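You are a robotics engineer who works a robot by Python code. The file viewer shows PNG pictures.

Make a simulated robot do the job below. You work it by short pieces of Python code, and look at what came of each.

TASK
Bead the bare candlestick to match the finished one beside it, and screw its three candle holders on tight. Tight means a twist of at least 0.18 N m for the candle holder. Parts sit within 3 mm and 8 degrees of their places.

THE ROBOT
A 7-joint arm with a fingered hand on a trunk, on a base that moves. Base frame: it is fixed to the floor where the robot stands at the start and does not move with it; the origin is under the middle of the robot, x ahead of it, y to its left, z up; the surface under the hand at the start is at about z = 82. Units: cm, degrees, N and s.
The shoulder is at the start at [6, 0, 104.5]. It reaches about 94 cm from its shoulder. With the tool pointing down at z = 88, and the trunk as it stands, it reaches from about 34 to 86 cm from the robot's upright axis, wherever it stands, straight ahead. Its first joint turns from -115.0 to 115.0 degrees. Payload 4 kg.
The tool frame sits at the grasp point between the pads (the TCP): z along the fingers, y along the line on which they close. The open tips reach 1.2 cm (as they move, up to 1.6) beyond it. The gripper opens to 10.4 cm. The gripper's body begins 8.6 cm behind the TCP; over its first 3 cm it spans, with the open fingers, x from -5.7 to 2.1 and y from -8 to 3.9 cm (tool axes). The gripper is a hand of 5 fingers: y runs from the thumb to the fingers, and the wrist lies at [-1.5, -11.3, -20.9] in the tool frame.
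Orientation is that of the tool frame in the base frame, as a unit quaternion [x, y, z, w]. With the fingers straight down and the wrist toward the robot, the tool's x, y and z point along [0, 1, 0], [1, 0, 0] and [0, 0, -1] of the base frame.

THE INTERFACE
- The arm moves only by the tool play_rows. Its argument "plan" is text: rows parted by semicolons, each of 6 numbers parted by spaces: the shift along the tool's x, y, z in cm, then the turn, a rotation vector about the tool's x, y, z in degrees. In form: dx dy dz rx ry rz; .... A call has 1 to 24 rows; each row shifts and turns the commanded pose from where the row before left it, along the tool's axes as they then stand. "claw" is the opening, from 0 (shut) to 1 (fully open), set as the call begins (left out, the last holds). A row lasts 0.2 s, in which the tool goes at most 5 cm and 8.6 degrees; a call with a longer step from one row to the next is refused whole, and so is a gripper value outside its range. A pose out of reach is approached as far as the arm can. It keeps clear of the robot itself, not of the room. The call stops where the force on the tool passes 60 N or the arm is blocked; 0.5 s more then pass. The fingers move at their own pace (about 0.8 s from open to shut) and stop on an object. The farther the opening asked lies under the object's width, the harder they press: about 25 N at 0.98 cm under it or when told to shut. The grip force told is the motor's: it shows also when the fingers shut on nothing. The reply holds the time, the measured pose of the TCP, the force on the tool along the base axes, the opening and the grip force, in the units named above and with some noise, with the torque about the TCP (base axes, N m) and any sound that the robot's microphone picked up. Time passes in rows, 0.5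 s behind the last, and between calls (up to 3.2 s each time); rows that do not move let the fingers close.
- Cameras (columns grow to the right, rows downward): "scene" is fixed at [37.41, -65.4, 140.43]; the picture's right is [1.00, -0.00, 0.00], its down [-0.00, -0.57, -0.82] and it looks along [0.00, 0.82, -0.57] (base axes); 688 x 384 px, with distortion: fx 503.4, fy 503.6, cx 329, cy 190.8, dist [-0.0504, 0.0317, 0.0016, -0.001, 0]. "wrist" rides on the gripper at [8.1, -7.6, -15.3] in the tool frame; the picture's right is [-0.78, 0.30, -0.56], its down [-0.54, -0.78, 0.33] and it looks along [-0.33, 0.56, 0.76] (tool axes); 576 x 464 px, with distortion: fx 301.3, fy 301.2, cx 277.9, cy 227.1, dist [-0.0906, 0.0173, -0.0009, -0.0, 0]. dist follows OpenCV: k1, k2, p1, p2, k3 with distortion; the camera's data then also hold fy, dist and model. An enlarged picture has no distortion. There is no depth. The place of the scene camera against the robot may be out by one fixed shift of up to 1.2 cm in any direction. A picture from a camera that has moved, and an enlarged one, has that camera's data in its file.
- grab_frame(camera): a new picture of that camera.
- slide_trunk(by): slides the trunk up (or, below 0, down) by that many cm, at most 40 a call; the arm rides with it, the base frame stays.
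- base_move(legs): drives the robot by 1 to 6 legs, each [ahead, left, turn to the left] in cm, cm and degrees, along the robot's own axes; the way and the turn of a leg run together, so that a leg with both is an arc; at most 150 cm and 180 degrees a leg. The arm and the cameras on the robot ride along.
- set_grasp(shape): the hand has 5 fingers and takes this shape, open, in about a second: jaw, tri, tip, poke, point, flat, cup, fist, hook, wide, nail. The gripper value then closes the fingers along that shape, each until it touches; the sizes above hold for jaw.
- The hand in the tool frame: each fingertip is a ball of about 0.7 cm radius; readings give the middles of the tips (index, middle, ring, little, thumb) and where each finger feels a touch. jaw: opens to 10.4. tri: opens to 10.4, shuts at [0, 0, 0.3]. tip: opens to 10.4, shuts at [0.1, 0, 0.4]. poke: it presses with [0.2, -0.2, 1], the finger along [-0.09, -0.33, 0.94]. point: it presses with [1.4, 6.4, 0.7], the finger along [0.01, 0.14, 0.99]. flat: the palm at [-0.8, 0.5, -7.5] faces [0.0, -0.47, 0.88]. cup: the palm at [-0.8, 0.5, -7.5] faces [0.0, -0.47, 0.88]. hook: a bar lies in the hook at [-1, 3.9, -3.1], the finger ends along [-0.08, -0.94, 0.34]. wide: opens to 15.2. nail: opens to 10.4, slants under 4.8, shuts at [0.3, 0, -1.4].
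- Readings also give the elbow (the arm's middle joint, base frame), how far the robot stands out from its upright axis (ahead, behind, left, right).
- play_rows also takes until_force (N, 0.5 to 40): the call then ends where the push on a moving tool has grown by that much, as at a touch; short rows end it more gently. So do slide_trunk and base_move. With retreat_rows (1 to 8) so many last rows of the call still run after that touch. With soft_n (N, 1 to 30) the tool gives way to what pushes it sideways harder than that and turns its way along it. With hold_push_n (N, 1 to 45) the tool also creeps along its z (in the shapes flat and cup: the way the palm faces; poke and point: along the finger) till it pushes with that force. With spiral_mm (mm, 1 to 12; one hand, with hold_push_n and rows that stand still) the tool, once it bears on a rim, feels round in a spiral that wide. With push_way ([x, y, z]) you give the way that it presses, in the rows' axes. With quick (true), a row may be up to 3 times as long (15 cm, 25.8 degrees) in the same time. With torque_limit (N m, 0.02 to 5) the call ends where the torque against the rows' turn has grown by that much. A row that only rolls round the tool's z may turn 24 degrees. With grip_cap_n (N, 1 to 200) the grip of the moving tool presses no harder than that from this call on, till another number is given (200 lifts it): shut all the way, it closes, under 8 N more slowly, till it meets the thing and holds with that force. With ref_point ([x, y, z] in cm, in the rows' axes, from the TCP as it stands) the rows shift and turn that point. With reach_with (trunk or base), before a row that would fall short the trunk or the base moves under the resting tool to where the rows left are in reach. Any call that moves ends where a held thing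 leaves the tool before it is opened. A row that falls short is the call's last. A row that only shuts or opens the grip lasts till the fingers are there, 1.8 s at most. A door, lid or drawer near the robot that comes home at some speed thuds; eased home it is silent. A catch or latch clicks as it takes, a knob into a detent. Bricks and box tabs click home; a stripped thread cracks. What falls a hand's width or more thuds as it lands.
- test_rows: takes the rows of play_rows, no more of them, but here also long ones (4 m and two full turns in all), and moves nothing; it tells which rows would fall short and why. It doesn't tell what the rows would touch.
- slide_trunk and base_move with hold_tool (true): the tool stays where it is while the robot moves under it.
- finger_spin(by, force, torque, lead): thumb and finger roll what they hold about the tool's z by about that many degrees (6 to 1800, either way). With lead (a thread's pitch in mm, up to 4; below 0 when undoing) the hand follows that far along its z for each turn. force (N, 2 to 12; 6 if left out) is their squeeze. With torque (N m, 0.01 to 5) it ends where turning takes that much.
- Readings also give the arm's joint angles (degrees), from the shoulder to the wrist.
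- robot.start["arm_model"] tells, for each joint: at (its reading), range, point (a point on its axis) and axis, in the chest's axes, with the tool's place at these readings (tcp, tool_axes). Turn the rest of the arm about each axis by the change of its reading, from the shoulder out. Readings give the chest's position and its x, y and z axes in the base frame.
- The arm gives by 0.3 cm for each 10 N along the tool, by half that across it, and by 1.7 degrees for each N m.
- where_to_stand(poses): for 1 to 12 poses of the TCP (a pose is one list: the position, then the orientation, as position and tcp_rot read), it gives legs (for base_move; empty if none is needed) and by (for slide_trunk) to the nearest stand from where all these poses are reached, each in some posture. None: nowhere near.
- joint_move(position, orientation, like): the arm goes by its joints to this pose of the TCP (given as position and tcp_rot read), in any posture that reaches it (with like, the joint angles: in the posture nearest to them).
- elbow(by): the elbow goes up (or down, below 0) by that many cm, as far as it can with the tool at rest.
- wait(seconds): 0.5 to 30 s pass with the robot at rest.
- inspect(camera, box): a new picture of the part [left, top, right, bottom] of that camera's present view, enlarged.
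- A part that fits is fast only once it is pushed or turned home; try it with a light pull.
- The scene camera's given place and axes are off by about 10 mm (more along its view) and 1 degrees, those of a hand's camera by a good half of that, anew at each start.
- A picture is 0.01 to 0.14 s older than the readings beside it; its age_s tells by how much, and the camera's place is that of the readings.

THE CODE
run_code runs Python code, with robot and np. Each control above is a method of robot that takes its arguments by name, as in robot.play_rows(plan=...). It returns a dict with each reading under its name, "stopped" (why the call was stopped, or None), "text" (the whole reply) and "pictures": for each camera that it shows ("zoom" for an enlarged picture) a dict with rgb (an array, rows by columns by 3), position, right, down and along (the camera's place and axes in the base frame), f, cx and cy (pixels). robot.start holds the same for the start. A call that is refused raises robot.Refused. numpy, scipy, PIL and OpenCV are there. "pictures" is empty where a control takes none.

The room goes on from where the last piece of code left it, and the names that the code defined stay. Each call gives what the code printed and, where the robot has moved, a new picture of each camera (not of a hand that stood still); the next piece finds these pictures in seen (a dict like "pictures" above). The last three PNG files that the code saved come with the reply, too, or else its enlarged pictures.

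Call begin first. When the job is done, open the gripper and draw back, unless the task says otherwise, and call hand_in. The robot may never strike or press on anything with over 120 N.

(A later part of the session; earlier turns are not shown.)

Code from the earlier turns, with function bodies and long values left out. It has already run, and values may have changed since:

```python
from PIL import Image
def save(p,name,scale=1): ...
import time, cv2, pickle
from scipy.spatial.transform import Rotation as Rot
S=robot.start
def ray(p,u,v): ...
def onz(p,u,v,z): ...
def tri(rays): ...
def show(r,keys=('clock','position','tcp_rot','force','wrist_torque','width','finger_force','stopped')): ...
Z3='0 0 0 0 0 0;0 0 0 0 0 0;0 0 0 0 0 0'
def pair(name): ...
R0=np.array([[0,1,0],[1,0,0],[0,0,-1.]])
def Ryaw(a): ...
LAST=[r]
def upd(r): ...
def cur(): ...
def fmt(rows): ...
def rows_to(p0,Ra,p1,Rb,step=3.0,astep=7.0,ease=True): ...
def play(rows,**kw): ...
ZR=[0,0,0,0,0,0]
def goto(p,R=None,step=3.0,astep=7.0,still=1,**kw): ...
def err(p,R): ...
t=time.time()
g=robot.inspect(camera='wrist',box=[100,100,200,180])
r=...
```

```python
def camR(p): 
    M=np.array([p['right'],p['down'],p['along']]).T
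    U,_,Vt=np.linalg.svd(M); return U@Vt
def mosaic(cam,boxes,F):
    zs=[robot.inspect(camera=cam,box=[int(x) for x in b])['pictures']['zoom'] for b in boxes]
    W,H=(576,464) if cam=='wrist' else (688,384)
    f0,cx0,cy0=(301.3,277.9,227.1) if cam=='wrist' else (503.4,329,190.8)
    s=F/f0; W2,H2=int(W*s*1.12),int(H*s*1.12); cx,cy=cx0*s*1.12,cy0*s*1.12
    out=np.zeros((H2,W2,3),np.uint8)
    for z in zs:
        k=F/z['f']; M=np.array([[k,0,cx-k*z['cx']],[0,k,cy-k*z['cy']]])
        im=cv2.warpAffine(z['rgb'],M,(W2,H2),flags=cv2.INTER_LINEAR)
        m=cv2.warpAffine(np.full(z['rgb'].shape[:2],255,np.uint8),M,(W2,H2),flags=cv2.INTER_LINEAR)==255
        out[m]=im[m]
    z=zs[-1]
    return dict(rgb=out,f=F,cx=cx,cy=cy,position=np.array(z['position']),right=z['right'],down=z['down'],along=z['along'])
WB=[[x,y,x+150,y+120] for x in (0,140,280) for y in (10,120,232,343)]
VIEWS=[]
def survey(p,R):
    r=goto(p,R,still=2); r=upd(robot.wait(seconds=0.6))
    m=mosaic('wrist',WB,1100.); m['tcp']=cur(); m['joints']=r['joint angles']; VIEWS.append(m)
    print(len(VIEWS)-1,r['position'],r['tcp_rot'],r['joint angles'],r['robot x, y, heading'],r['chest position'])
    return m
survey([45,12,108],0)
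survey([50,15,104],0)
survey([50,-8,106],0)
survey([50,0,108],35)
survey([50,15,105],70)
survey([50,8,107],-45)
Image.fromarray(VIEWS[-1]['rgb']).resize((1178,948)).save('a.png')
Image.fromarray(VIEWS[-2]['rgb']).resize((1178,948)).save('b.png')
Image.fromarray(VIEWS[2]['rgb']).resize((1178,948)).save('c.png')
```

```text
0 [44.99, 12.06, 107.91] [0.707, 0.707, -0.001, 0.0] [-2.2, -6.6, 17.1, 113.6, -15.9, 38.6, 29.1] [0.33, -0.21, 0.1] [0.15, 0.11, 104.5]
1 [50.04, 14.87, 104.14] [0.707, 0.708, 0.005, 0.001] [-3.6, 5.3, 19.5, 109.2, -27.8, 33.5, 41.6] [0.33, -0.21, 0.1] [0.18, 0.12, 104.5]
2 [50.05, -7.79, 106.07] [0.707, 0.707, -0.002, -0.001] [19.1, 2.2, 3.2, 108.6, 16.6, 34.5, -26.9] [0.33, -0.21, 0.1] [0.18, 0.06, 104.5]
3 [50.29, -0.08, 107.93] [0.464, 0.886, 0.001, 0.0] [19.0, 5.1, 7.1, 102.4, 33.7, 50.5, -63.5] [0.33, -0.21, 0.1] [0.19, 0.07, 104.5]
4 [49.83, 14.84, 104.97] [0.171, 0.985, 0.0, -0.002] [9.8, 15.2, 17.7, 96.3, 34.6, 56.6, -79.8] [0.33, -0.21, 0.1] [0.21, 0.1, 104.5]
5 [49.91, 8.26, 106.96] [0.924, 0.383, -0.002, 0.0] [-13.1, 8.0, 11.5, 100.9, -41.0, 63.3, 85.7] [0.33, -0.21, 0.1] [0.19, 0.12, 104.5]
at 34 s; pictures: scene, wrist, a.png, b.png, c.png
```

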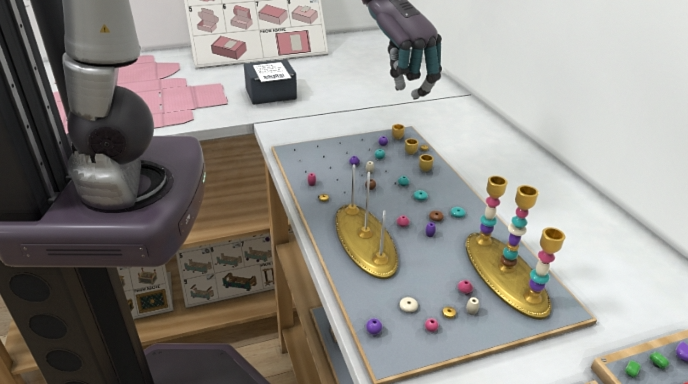

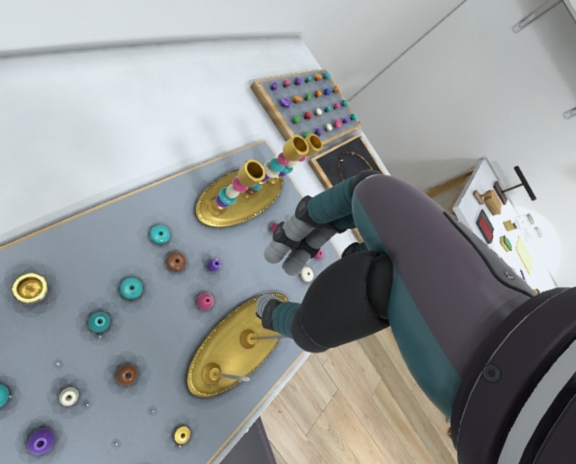

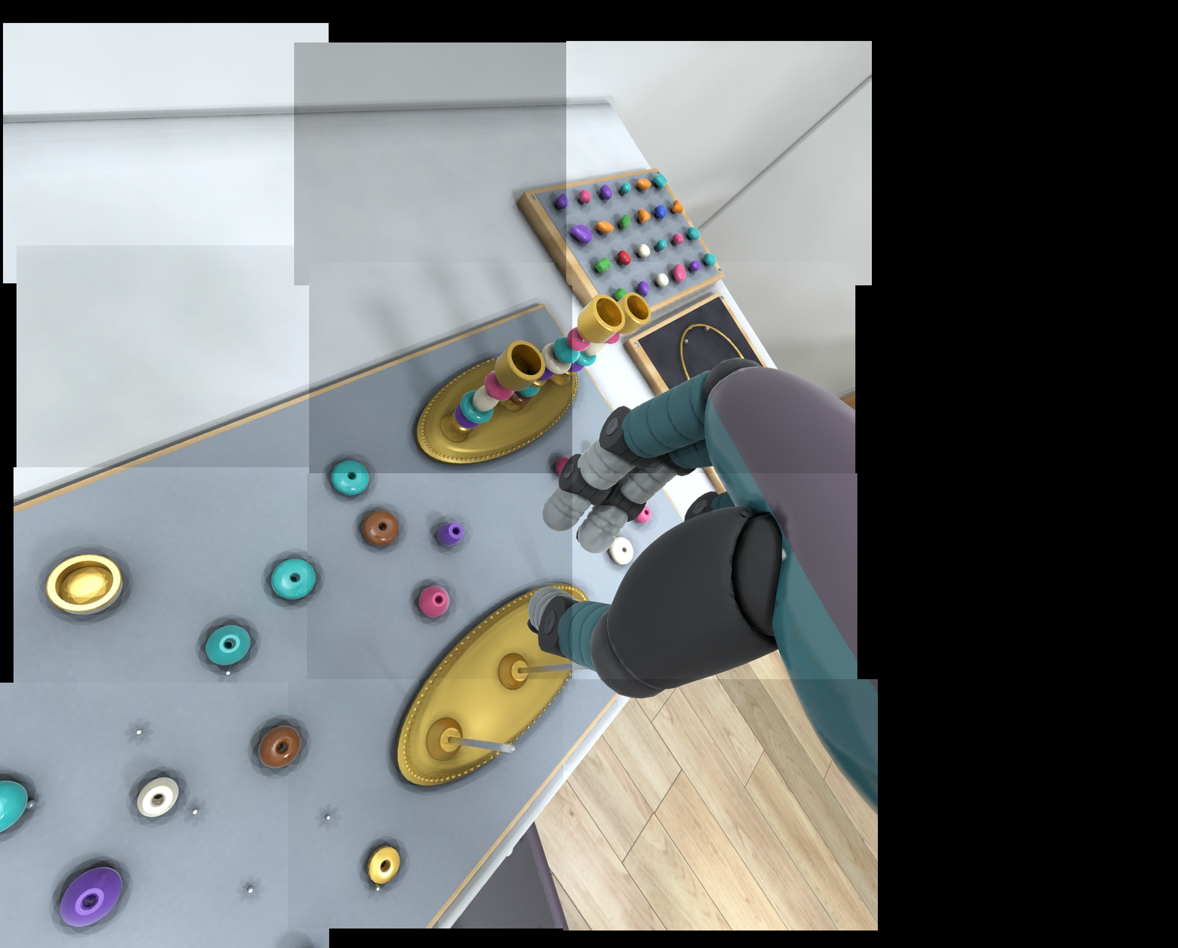

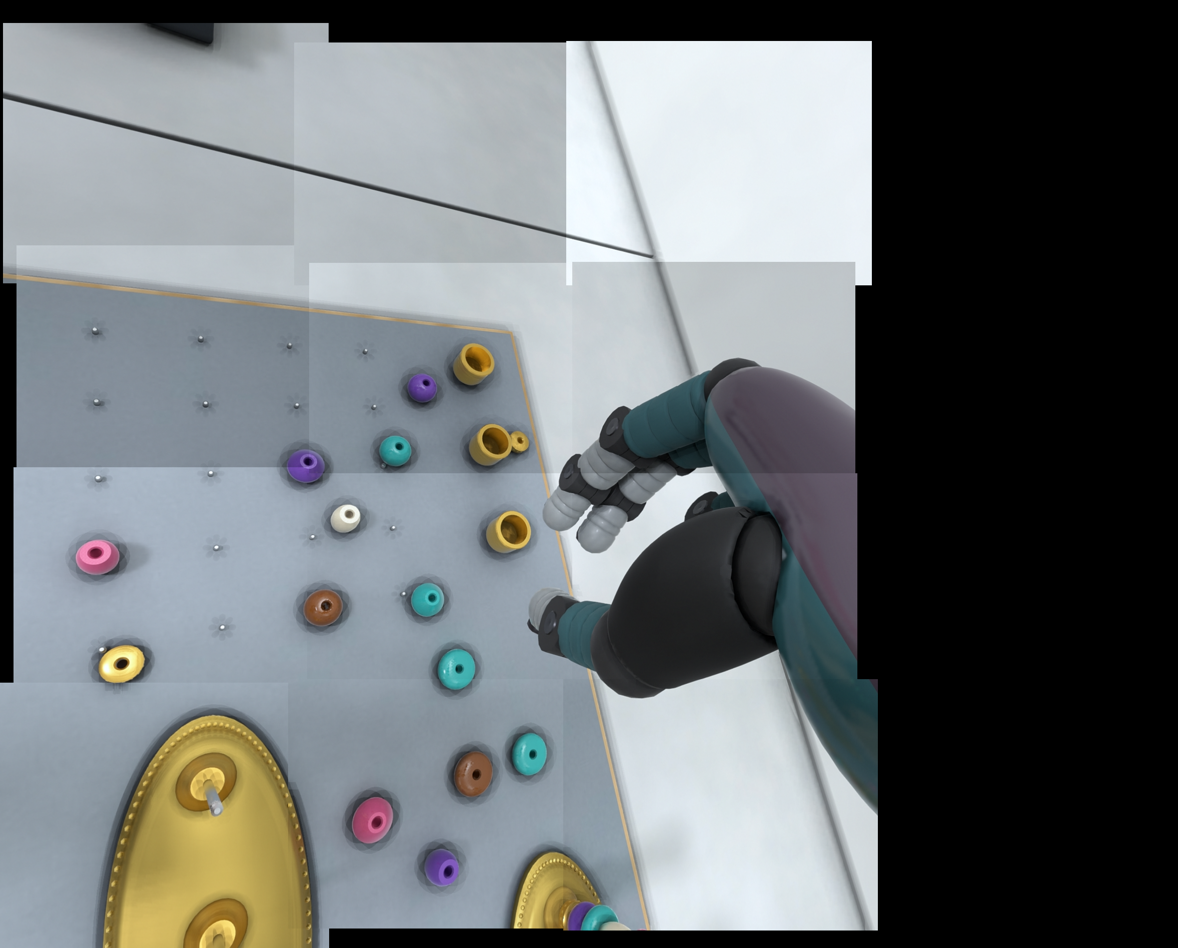

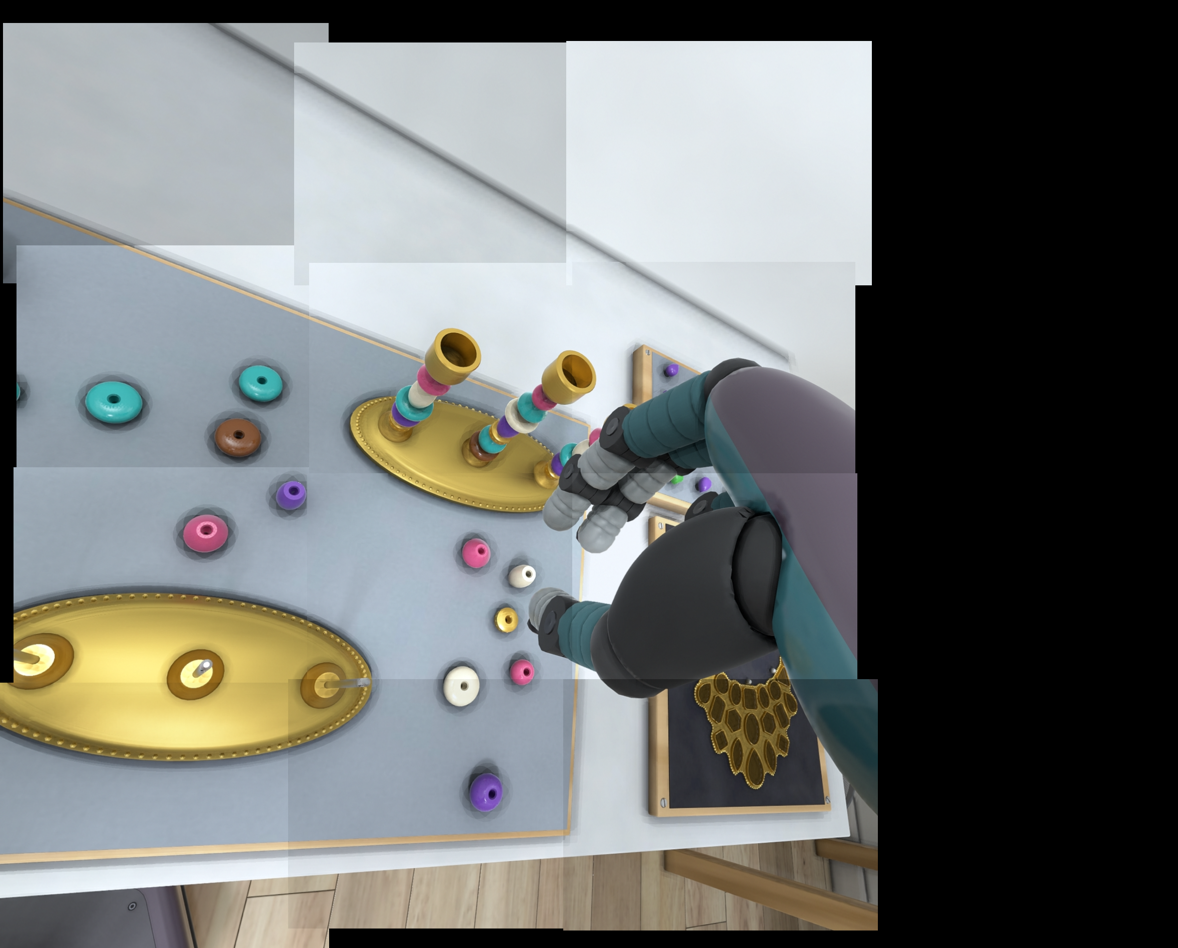

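```python
def Rt(yaw,rx=0,ry=0): return Rot.from_euler('xy',[rx,ry],degrees=True).as_matrix()@Ryaw(yaw)
survey([52,-12,107],-30)
survey([50,-10,107],Rt(0,15,0))
survey([48,-2,107],Rt(0,0,20))
survey([48,8,106],Rt(10,-20,0))
survey([52,-14,107],45)
survey([48,20,104],-20)
SB=[[x,y,x+130,y+72] for x in (280,400,480) for y in (110,175,240,300)]
SC=mosaic('scene',SB,2500.)
Image.fromarray(SC['rgb']).crop((1500,500,3400,2100)).resize((1140,960)).save('a.png')
```

```text
6 [51.94, -11.85, 106.99] [0.867, 0.497, 0.004, 0.003] [9.6, 4.8, -2.8, 104.6, -17.9, 35.8, 29.4] [0.33, -0.21, 0.1] [0.19, 0.06, 104.5]
7 [50.19, -10.27, 106.89] [0.699, 0.703, 0.089, -0.093] [26.3, 7.0, -1.4, 103.6, 39.1, 47.3, -44.6] [0.33, -0.21, 0.1] [0.18, 0.04, 104.5]
8 [47.87, -1.98, 107.16] [0.698, 0.695, -0.12, -0.123] [9.1, 7.2, 4.1, 96.8, 1.3, 58.8, -5.3] [0.33, -0.21, 0.1] [0.19, 0.08, 104.5]
9 [48.01, 7.84, 106.0] [0.631, 0.756, -0.136, 0.112] [-6.4, 0.9, 14.5, 110.2, -34.1, 42.3, 24.1] [0.33, -0.21, 0.1] [0.17, 0.11, 104.5]
10 [52.15, -13.9, 107.04] [0.385, 0.923, 0.002, 0.0] [26.2, 19.5, -5.8, 86.5, 41.1, 69.6, -89.5] [0.33, -0.21, 0.1] [0.04, -0.02, 104.42]
11 [47.76, 20.08, 104.12] [0.817, 0.576, -0.003, 0.0] [-21.6, 9.9, 16.5, 103.8, -43.0, 53.1, 79.4] [0.33, -0.21, 0.1] [0.15, 0.15, 104.37]
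at 53 s; pictures: scene, wrist, a.png
```

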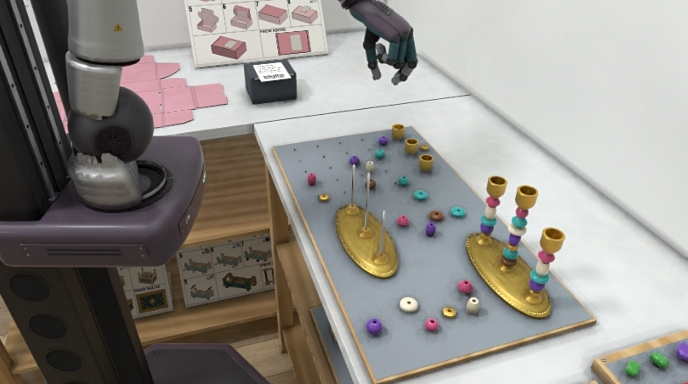

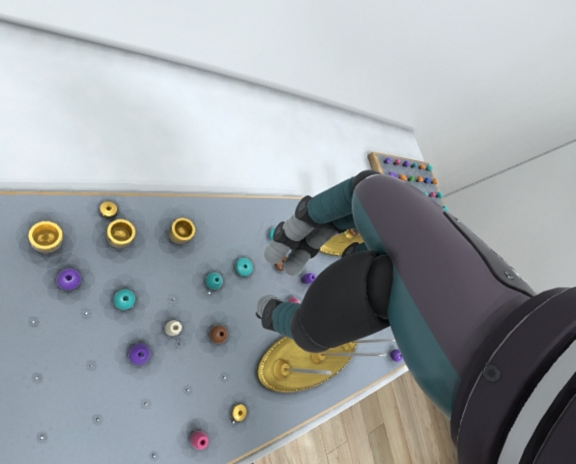

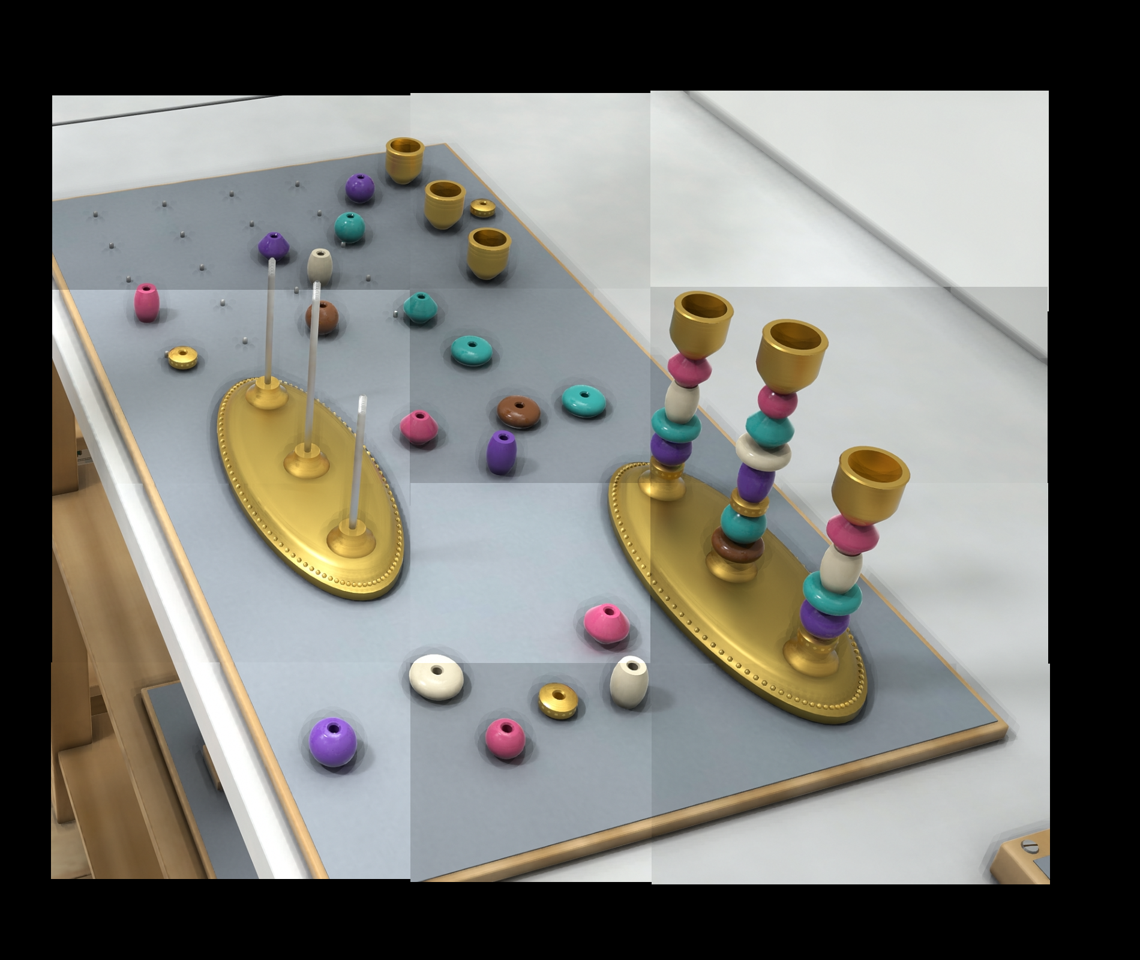

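```python
from scipy import ndimage as ndi
from scipy.optimize import least_squares
def scpix(x,y): return 1500+x/0.6,500+y/0.6
BE={'purpleA':('purple',360,188),'tealR':('teal',350,227),'xpurple':('purple',274,246),'ivoryA':('ivory',320,266),'xpink':('pink',147,302),'xbrown':('brown',322,318),
'tealB':('teal',421,307),'tealD1':('teal',472,351),'tealD2':('teal',584,401),'brownD':('brown',519,411),'pinkB1':('pink',419,428),'purpleBar':('purple',502,452),
'pinkB2':('pink',607,624),'ivoryB':('ivory',629,682),'ivoryD':('ivory',436,677),'pinkR':('pink',505,739),'purpleB':('purple',333,742),
'gold1':('gold',183,358),'gold2':('gold',483,208),'gold3':('gold',558,701)}
def proj(p,X):
    Xc=(np.atleast_2d(X)-p['position'])@camR(p)
    return np.squeeze(np.stack([p['cx']+p['f']*Xc[:,0]/Xc[:,2],p['cy']+p['f']*Xc[:,1]/Xc[:,2]],-1))
def cmask(rgb,col):
    hsv=cv2.cvtColor(cv2.GaussianBlur(rgb,(0,0),0.7),cv2.COLOR_RGB2HSV).astype(int);h,s,v=hsv[...,0],hsv[...,1],hsv[...,2]
    if col=='purple': return (h>122)&(h<145)&(s>75)
    if col=='teal': return (h>80)&(h<98)&(s>70)
    if col=='pink': return (h>158)&(h<178)&(s>70)
    if col=='brown': return (h>2)&(h<17)&(s>50)
    if col=='gold': return (h>12)&(h<34)&(s>70)
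    if col=='ivory':
        f=cv2.GaussianBlur(rgb,(0,0),0.9).astype(int); return (f[...,0]-f[...,2])>-4
def virt(p,d,F,N):
    # virtual pinhole crop looking along d (base axes)
    Rc=camR(p); z=d/np.linalg.norm(d); x=np.cross(Rc[:,1],z); x/=np.linalg.norm(x); y=np.cross(z,x); Rv=np.array([x,y,z]).T
    K=np.array([[p['f'],0,p['cx']],[0,p['f'],p['cy']],[0,0,1]]);Kv=np.array([[F,0,N/2],[0,F,N/2],[0,0,1]])
    H=K@Rc.T@Rv@np.linalg.inv(Kv)
    im=cv2.warpPerspective(p['rgb'],H,(N,N),flags=cv2.INTER_LINEAR|cv2.WARP_INVERSE_MAP)
    return dict(rgb=im,f=F,cx=N/2,cy=N/2,position=p['position'],right=x,down=y,along=z)
def findbead(p,X,col,ppc=50,N=240):
    d=X-p['position']; 
    if d@p['along']<5: return None
    for it in range(2):
        v=virt(p,d,ppc*np.linalg.norm(X-p['position']),N)
        m=cmask(v['rgb'],col); m=ndi.binary_fill_holes(ndi.binary_opening(m,iterations=1))
        l,n=ndi.label(m); best=None
        for i in range(1,n+1):
            mi=l==i;a=mi.sum()
            if a<0.9*ppc**2 or a>4.2*ppc**2: continue
            c=ndi.center_of_mass(mi)[::-1];dd=np.hypot(c[0]-N/2,c[1]-N/2)
            if best is None or dd<best[0]: best=(dd,mi,c,a)
        if best is None: return None
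        d=ray(v,*best[2])[1]
    mi=best[1]
    if (ndi.binary_dilation(mi,iterations=3)&(v['rgb'].sum(2)==0)).any() or mi[0].any() or mi[-1].any() or mi[:,0].any() or mi[:,-1].any(): return None
    M=np.array([[-1,0,2*best[2][0]],[0,-1,2*best[2][1]]]);mr=cv2.warpAffine(mi.astype(np.uint8),M,(N,N))>0
    sym=(mi&mr).sum()/(mi|mr).sum()
    return d,sym,best[3]/ppc**2,v,mi
X0={k:onz(SC,*scpix(x,y),84.7) for k,(c,x,y) in BE.items()}
OBS=[]
for vi,p in enumerate(VIEWS+[SC]):
    s=''
    for k,(c,_,_) in BE.items():
        o=findbead(p,X0[k],c,N=280)
        if o and o[1]>0.94: OBS.append((vi,k,camR(p).T@o[0],o[2])); s+=k+' '
    print(vi,s)
names=list(BE)
def campose(vi,w,s):
    p=(VIEWS+[SC])[vi]; q=w if vi<len(VIEWS) else s
    Rc=camR(p); return p['position']+Rc@q[:3],Rc@Rot.from_rotvec(q[3:6]).as_matrix()
def res(x):
    w,s=x[:6],x[6:12];X=x[12:].reshape(-1,3);out=[]
    cp=[campose(vi,w,s) for vi in range(len(VIEWS)+1)]
    for vi,k,d,a in OBS:
        o,Rc=cp[vi];Xc=Rc.T@(X[names.index(k)]-o); out+=list(np.cross(Xc,d))
    return np.array(out)
x0=np.concatenate([np.zeros(12),np.array([X0[k] for k in names]).ravel()])
sol=least_squares(res,x0,loss='soft_l1',f_scale=0.05)
e=np.linalg.norm(res(sol.x).reshape(-1,3),axis=1)
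print('wrist',sol.x[:3],np.degrees(sol.x[3:6]),'scene',sol.x[6:9],np.degrees(sol.x[9:12]))
print('median',np.median(e),np.percentile(e,90))
for vi in range(len(VIEWS)+1): print(vi,np.round([ee for ee,o in zip(e,OBS) if o[0]==vi],2))
for k,X in zip(names,sol.x[12:].reshape(-1,3)): print(k,X)
```

```text
0 purpleA tealR xpurple ivoryA xpink xbrown tealB pinkB1 purpleBar pinkR purpleB gold1 
1 purpleA tealR xpurple ivoryA xbrown tealB pinkB1 ivoryB ivoryD pinkR purpleB gold1 gold3 
2 pinkB1 purpleBar pinkB2 ivoryB pinkR purpleB gold3 
3 purpleA tealR xpurple ivoryA xbrown tealB pinkB1 purpleBar pinkB2 ivoryB pinkR gold1 gold3 
4 purpleA tealR xpurple ivoryA xpink xbrown tealB pinkB1 purpleBar gold1 
5 xpurple xbrown tealB pinkB1 purpleBar 
6 pinkB1 purpleBar pinkB2 ivoryB pinkR purpleB gold3 
7 tealB pinkB1 purpleBar pinkB2 pinkR purpleB 
8 ivoryA xbrown tealB pinkB1 purpleBar gold1 
9 ivoryA xbrown tealB pinkB1 purpleBar pinkR purpleB gold1 gold3 
10 purpleA ivoryA xbrown pinkB1 purpleBar pinkB2 ivoryB pinkR purpleB gold3 
11 purpleA tealR xpurple ivoryA xpink xbrown tealB gold1 
12 purpleA xpink brownD purpleBar ivoryB pinkR purpleB gold2 gold3 
wrist [ 0.143 -0.023 -0.677] [-0.436 -0.461  0.184] scene [-0.463  2.081  1.912] [ 0.251  0.186 -0.008]
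median 0.06234666611590588 0.12555486662069726
0 [0.11 0.09 0.11 0.12 0.07 0.12 0.11 0.1  0.1  0.11 0.11 0.09]
1 [0.12 0.12 0.07 0.12 0.1  0.11 0.12 0.15 0.   0.15 0.13 0.09 0.15]
2 [0.05 0.06 0.02 0.04 0.01 0.01 0.03]
3 [0.09 0.03 0.02 0.11 0.09 0.04 0.04 0.05 0.05 0.07 0.03 0.06 0.05]
4 [0.02 0.06 0.05 0.02 0.04 0.03 0.06 0.05 0.07 0.03]
5 [0.11 0.14 0.11 0.11 0.13]
6 [0.02 0.01 0.04 0.05 0.05 0.07 0.05]
7 [0.04 0.13 0.17 0.22 0.22 0.2 ]
8 [0.07 0.05 0.09 0.04 0.05 0.06]
9 [0.09 0.09 0.08 0.06 0.04 0.01 0.01 0.05 0.02]
10 [0.15 0.08 0.06 0.11 0.07 0.07 0.04 0.06 0.06 0.03]
11 [0.04 0.03 0.07 0.03 0.02 0.03 0.07 0.06]
12 [0.02 0.03 0.   0.06 0.01 0.01 0.01 0.   0.02]
purpleA [49.657 32.581 83.954]
tealR [48.383 26.858 84.029]
xpurple [42.869 24.292 83.916]
ivoryA [45.872 21.22  84.031]
xpink [34.28  16.881 84.133]
xbrown [45.565 15.491 83.868]
tealB [52.048 16.706 83.842]
tealD1 [54.712 12.394 86.08 ]
tealD2 [58.218  7.024 84.803]
brownD [56.757  6.475 83.081]
pinkB1 [50.369  4.081 83.709]
purpleBar [54.721  1.406 84.13 ]
pinkB2 [ 57.72  -11.737  83.546]
ivoryB [ 57.816 -15.836  83.931]
ivoryD [ 48.568 -13.996  84.077]
pinkR [ 51.445 -18.823  83.566]
purpleB [ 43.485 -19.146  83.774]
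gold1 [36.613 11.836 83.359]
gold2 [58.272 29.587 83.935]
gold3 [ 54.446 -16.278  83.153]
at 53 s; pictures: none, as the robot has not moved
```

```python
import inspect as _i
def findbead(p,X,col,ppc=50,N=240):
    d=X-p['position']; 
    if d@p['along']<5: return None
    for it in range(2):
        v=virt(p,d,ppc*np.linalg.norm(X-p['position']),N)
        m=cmask(v['rgb'],col); m=ndi.binary_fill_holes(ndi.binary_opening(m,iterations=1))
        l,n=ndi.label(m); best=None
        for i in range(1,n+1):
            mi=l==i;a=mi.sum()
            if a<0.9*ppc**2 or a>6.5*ppc**2: continue
            c=ndi.center_of_mass(mi)[::-1];dd=np.hypot(c[0]-N/2,c[1]-N/2)
            if best is None or dd<best[0]: best=(dd,mi,c,a)
        if best is None: return None
        d=ray(v,*best[2])[1]
    mi=best[1]
    if (ndi.binary_dilation(mi,iterations=3)&(v['rgb'].sum(2)==0)).any() or mi[0].any() or mi[-1].any() or mi[:,0].any() or mi[:,-1].any(): return None
    M=np.array([[-1,0,2*best[2][0]],[0,-1,2*best[2][1]]]);mr=cv2.warpAffine(mi.astype(np.uint8),M,(N,N))>0
    sym=(mi&mr).sum()/(mi|mr).sum()
    return d,sym,best[3]/ppc**2,v,mi
def corr(p,q):
    Rc=camR(p); R2=Rc@Rot.from_rotvec(q[3:6]).as_matrix(); o=dict(p)
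    o.update(position=np.array(p['position'])+Rc@q[:3],right=R2[:,0],down=R2[:,1],along=R2[:,2]); return o
W6,S6=sol.x[:6].copy(),sol.x[6:12].copy()
SCc=corr(SC,S6)
X0={k:onz(SCc,*scpix(x,y),83.7) for k,(c,x,y) in BE.items()}
OBS=[]
for vi,p in enumerate([corr(v,W6) for v in VIEWS]+[SCc]):
    s=''
    for k,(c,_,_) in BE.items():
        o=findbead(p,X0[k],c,N=200)
        if o and o[1]>0.94: OBS.append((vi,k,camR(p).T@o[0],o[2])); s+=k+' '
    print(vi,s)
NV=len(VIEWS)
def unpack(x): return x[:6],x[6:12],x[12:12+6*NV].reshape(-1,6),x[12+6*NV:].reshape(-1,3)
def cams(x):
    w,s,D,X=unpack(x); out=[]
    for vi in range(NV+1):
        o,Rc=campose(vi,w,s)
        if vi<NV:
            t=VIEWS[vi]['tcp'][0]; dR=Rot.from_rotvec(D[vi,3:]).as_matrix(); o=t+D[vi,:3]+dR@(o-t); Rc=dR@Rc
        out.append((o,Rc))
    return out
oi=np.array([o[0] for o in OBS]);ok=np.array([names.index(o[1]) for o in OBS]);od=np.array([o[2] for o in OBS])
def res2(x):
    w,s,D,X=unpack(x);cp=cams(x)
    O=np.array([c[0] for c in cp])[oi];RR=np.array([c[1] for c in cp])[oi]
    Xc=np.einsum('nji,nj->ni',RR,X[ok]-O)
    return np.concatenate([np.cross(Xc,od).ravel()/0.015,D[:,:3].ravel()/0.08,np.degrees(D[:,3:]).ravel()/0.15,w[:3]/0.5])
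x0=np.concatenate([W6,S6,np.zeros(6*NV),np.array([X0[k] for k in names]).ravel()])
sol2=least_squares(res2,x0,loss='soft_l1',f_scale=2)
w,s,D,X=unpack(sol2.x)
e=np.linalg.norm(res2(sol2.x)[:3*len(OBS)].reshape(-1,3),axis=1)*0.015
print('wrist',w[:3],np.degrees(w[3:6]),'scene',s[:3],np.degrees(s[3:]))
print('median',np.median(e),np.percentile(e,90),e.max())
for vi in range(NV): print(vi,D[vi,:3],np.degrees(D[vi,3:]))
for k,XX in zip(names,X): print(k,XX,(ok==names.index(k)).sum(),np.round(e[ok==names.index(k)].max(),3))
```

```text
0 purpleA tealR xpurple ivoryA xpink xbrown tealB tealD1 tealD2 brownD pinkB1 purpleBar pinkR purpleB gold1 
1 purpleA tealR xpurple ivoryA xbrown tealB tealD1 tealD2 pinkB1 ivoryB ivoryD pinkR purpleB gold1 gold3 
2 tealD1 tealD2 brownD pinkB1 purpleBar pinkB2 ivoryB ivoryD pinkR purpleB gold3 
3 purpleA tealR xpurple ivoryA xbrown tealB tealD1 tealD2 brownD pinkB1 purpleBar pinkB2 ivoryB ivoryD pinkR gold1 gold3 
4 purpleA tealR xpurple ivoryA xpink xbrown tealB tealD1 tealD2 brownD pinkB1 purpleBar gold1 
5 xpurple ivoryA xbrown tealB tealD1 tealD2 brownD pinkB1 purpleBar 
6 pinkB1 purpleBar pinkB2 ivoryB ivoryD pinkR purpleB gold3 
7 tealB tealD1 tealD2 brownD pinkB1 purpleBar pinkB2 ivoryD pinkR purpleB 
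8 ivoryA xbrown tealB tealD1 tealD2 brownD pinkB1 purpleBar gold1 
9 ivoryA xbrown tealB tealD1 tealD2 brownD pinkB1 purpleBar pinkR purpleB gold1 gold3 
10 purpleA ivoryA xbrown tealD1 tealD2 brownD pinkB1 purpleBar pinkB2 ivoryB ivoryD pinkR purpleB gold3 
11 purpleA tealR xpurple ivoryA xpink xbrown tealB tealD1 gold1 gold2 
12 purpleA xpink tealD2 brownD purpleBar ivoryB pinkR purpleB gold2 gold3 
wrist [ 0.018  0.018 -0.627] [-0.373 -0.369  0.056] scene [-0.322  1.682  2.252] [ 0.019  0.09  -0.066]
median 0.005644498636839095 0.010486896739909792 0.02989555735714167
0 [-0.073 -0.073 -0.06 ] [0.016 0.094 0.017]
1 [0.053 0.038 0.077] [-0.075 -0.023  0.043]
2 [-0.021 -0.018 -0.013] [ 0.037 -0.038  0.067]
3 [ 0.008 -0.002 -0.099] [-0.027  0.029  0.01 ]
4 [-0.021  0.016 -0.08 ] [0.009 0.035 0.036]
5 [ 0.032  0.05  -0.023] [ 0.052 -0.061 -0.105]
6 [-0.006  0.04  -0.046] [ 0.072  0.025 -0.048]
7 [-0.015 -0.111  0.137] [-0.048 -0.102  0.014]
8 [0.023 0.007 0.049] [ 0.058 -0.012 -0.08 ]
9 [ 0.017 -0.046 -0.04 ] [-0.08   0.039  0.006]
10 [0.02  0.087 0.04 ] [ 0.127 -0.087  0.079]
11 [-0.021 -0.003  0.081] [-0.095  0.115 -0.107]
purpleA [49.57  32.525 83.909] 7 0.008
tealR [48.335 26.821 83.854] 5 0.007
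xpurple [42.844 24.269 83.688] 6 0.01
ivoryA [45.813 21.169 84.077] 9 0.011
xpink [34.242 16.824 84.157] 4 0.009
xbrown [45.533 15.47  83.904] 9 0.013
tealB [52.037 16.677 83.715] 9 0.008
tealD1 [54.748 12.395 83.374] 11 0.012
tealD2 [60.672  7.161 83.394] 11 0.01
brownD [56.563  6.108 83.433] 10 0.017
pinkB1 [50.349  4.088 83.697] 11 0.008
purpleBar [54.669  1.44  84.178] 11 0.03
pinkB2 [ 57.64  -11.63   83.731] 5 0.01
ivoryB [ 57.769 -15.697  84.101] 6 0.014
ivoryD [ 48.853 -14.75   83.416] 6 0.009
pinkR [ 51.43  -18.694  83.725] 9 0.01
purpleB [ 43.517 -19.036  83.935] 8 0.009
gold1 [36.607 11.787 83.382] 7 0.015
gold2 [58.382 30.591 83.298] 2 0.006
gold3 [ 54.415 -16.144  83.323] 7 0.012
at 53 s; pictures: none, as the robot has not moved
```

```python
W6,S6=w.copy(),s.copy()
POS={k:XX.copy() for k,XX in zip(names,X)}
cp=cams(sol2.x)
def withpose(p,o,Rc):
    q=dict(p); q.update(position=o,right=Rc[:,0],down=Rc[:,1],along=Rc[:,2]); return q
CV=[withpose(p,*c) for p,c in zip(VIEWS+[SC],cp)]
def upright(p,X,ppc=60,N=200,M=None):
    # virtual crop aimed at X, with world up as picture up
    M=M or N
    d=X-p['position'];F=ppc*np.linalg.norm(d);z=d/np.linalg.norm(d);x=np.cross(z,[0,0,1.]);x/=np.linalg.norm(x);y=np.cross(z,x);Rv=np.array([x,y,z]).T
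    K=np.array([[p['f'],0,p['cx']],[0,p['f'],p['cy']],[0,0,1]]);Kv=np.array([[F,0,N/2],[0,F,M/2],[0,0,1]])
    H=K@camR(p).T@Rv@np.linalg.inv(Kv)
    im=cv2.warpPerspective(p['rgb'],H,(N,M),flags=cv2.INTER_CUBIC|cv2.WARP_INVERSE_MAP)
    return dict(rgb=im,f=F,cx=N/2,cy=M/2,position=p['position'],right=x,down=y,along=z)
def cross(im,uv,c=(255,0,0),r=6,gap=2):
    u,v=[int(round(a)) for a in uv]
    for a,b in ((1,0),(-1,0),(0,1),(0,-1)): cv2.line(im,(u+a*gap,v+b*gap),(u+a*r,v+b*r),c,1)
def sheet(ims,cols,name):
    h=max(i.shape[0] for i in ims);w_=max(i.shape[1] for i in ims);rows=(len(ims)+cols-1)//cols
    o=np.zeros((rows*h,cols*w_,3),np.uint8)
    for i,im in enumerate(ims): o[i//cols*h:i//cols*h+im.shape[0],i%cols*w_:i%cols*w_+im.shape[1]]=im
    Image.fromarray(o).save(name)
def mp(vi,x,y): return ray(CV[vi],x*CV[vi]['rgb'].shape[1]/1178,y*CV[vi]['rgb'].shape[0]/948)
TIP={}
TIP['L'],e=tri([ray(CV[12],*scpix(272,259)),mp(5,512,748),mp(4,216,810)]);print(TIP['L'],e)
TIP['M'],e=tri([ray(CV[12],*scpix(317,283)),mp(2,206,665)]);print(TIP['M'],e)
TIP['R'],e=tri([ray(CV[12],*scpix(363,397)),mp(2,368,682)]);print(TIP['R'],e)
ims=[]
for k in 'LMR':
    for vi,p in enumerate(CV):
        v=upright(p,TIP[k],ppc=80,N=140);im=v['rgb'].copy();cross(im,(70,70),r=30,gap=20);cv2.putText(im,k+str(vi),(2,14),0,0.5,(255,0,0));ims.append(im)
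sheet(ims,8,'a.png')
def zoomW(box): return corr(robot.inspect(camera='wrist',box=[int(b) for b in box])['pictures']['zoom'],W6)
def drawsph(im,p,C,rad,c=(255,0,0)):
    d=C-p['position'];D_=np.linalg.norm(d);z=d/D_;x=np.cross(z,[0.3,0.1,1]);x/=np.linalg.norm(x);y=np.cross(z,x)
    a=np.linspace(0,2*np.pi,40,endpoint=False);P=C-z*rad**2/D_+rad*np.sqrt(1-(rad/D_)**2)*(np.outer(np.cos(a),x)+np.outer(np.sin(a),y))
    for uv in proj(p,P): cv2.circle(im,tuple(int(round(t)) for t in uv),1,c,-1)
r=upd(robot.wait(seconds=0.5));z=zoomW([225,230,345,340]);im=z['rgb'].copy();p0,Ra=cur()
for t in (0,1,4): drawsph(im,z,p0+Ra@np.array(r['fingertips'][t]),0.7)
Image.fromarray(im).resize((1152,922)).save('b.png')
```

```text
[41.618  6.456 93.843] [np.float64(0.02627676882633588), np.float64(0.05019438733330942), np.float64(0.06398158287465856)]
[43.531  0.112 96.349] [np.float64(0.040006790687531844), np.float64(0.04000679068752446)]
[45.475 -6.249 93.842] [np.float64(0.006021396961418304), np.float64(0.006021396961421777)]
at 53 s; pictures: scene, wrist, a.png, b.png
```

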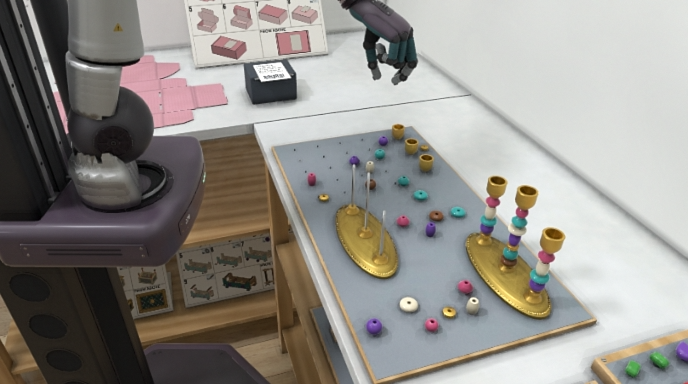

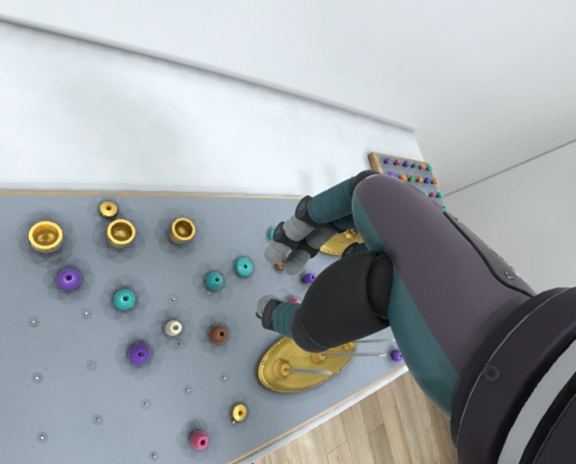

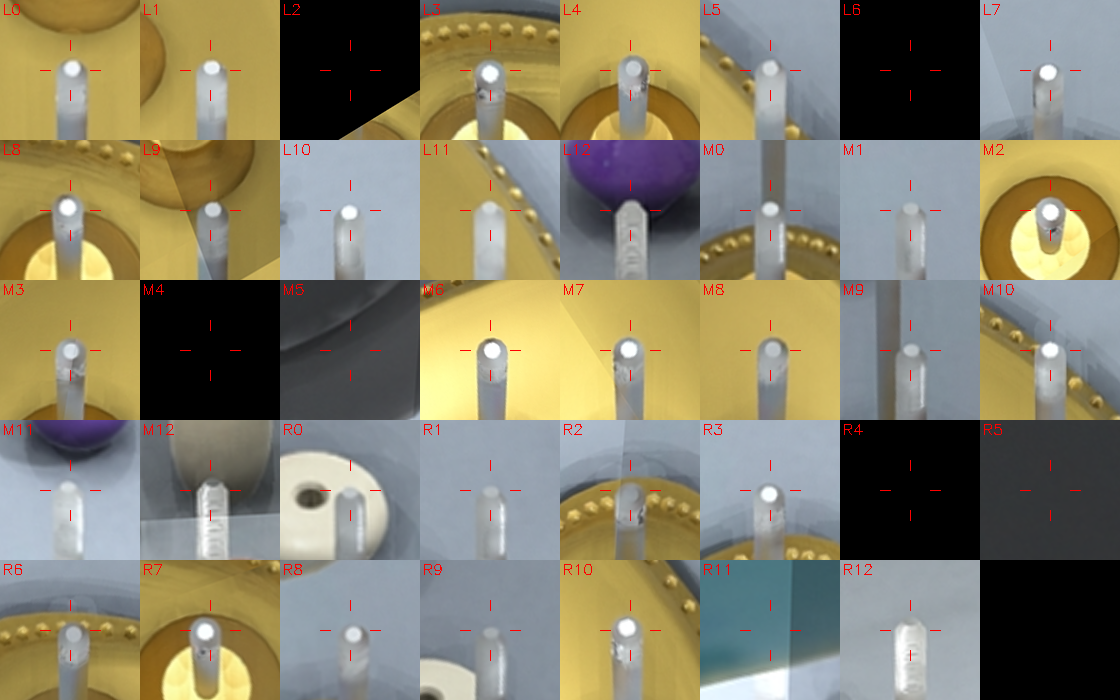

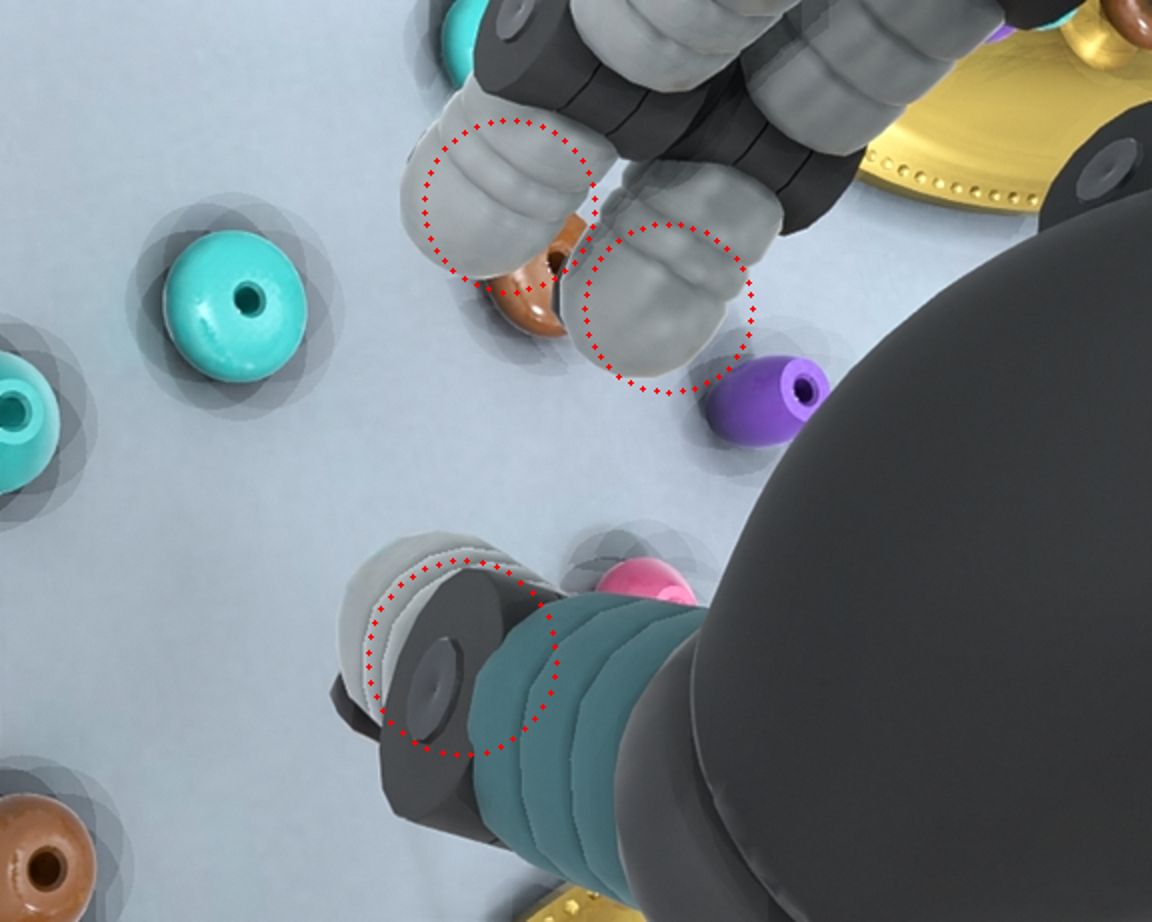

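```python
def zoomS(X,w_=115):
    p=corr(S['pictures']['scene'],S6); u,v=proj(p,np.array(X,float)); h=w_*384/688
    b=[int(np.clip(u-w_/2,0,688-w_)),int(np.clip(v-h/2,0,384-h))]; b+= [b[0]+int(w_),b[1]+int(h)]
    return corr(robot.inspect(camera='scene',box=b)['pictures']['zoom'],S6)
ims=[];SZ={}
for k in names:
    z=zoomS(POS[k]);SZ[k]=z;v=upright(z,POS[k],ppc=80,N=240);im=v['rgb'].copy();cross(im,(120,120));cv2.putText(im,k+' el%.0f'%np.degrees(np.arcsin(-v['along'][2])),(2,14),0,0.5,(255,0,0));ims.append(im)
sheet(ims,5,'a.png')
ims=[]
for k in names:
    best=min([o for o in OBS if o[1]==k],key=lambda o:(POS[k]-CV[o[0]]['position'])[2]/np.linalg.norm(POS[k]-CV[o[0]]['position']))
    v=upright(CV[best[0]],POS[k],ppc=80,N=240);im=v['rgb'].copy();cross(im,(120,120));cv2.putText(im,k+' el%.0f'%np.degrees(np.arcsin(-v['along'][2])),(2,14),0,0.5,(255,0,0));ims.append(im)
sheet(ims,5,'b.png')
```

```text
at 53 s; pictures: a.png, b.png
```

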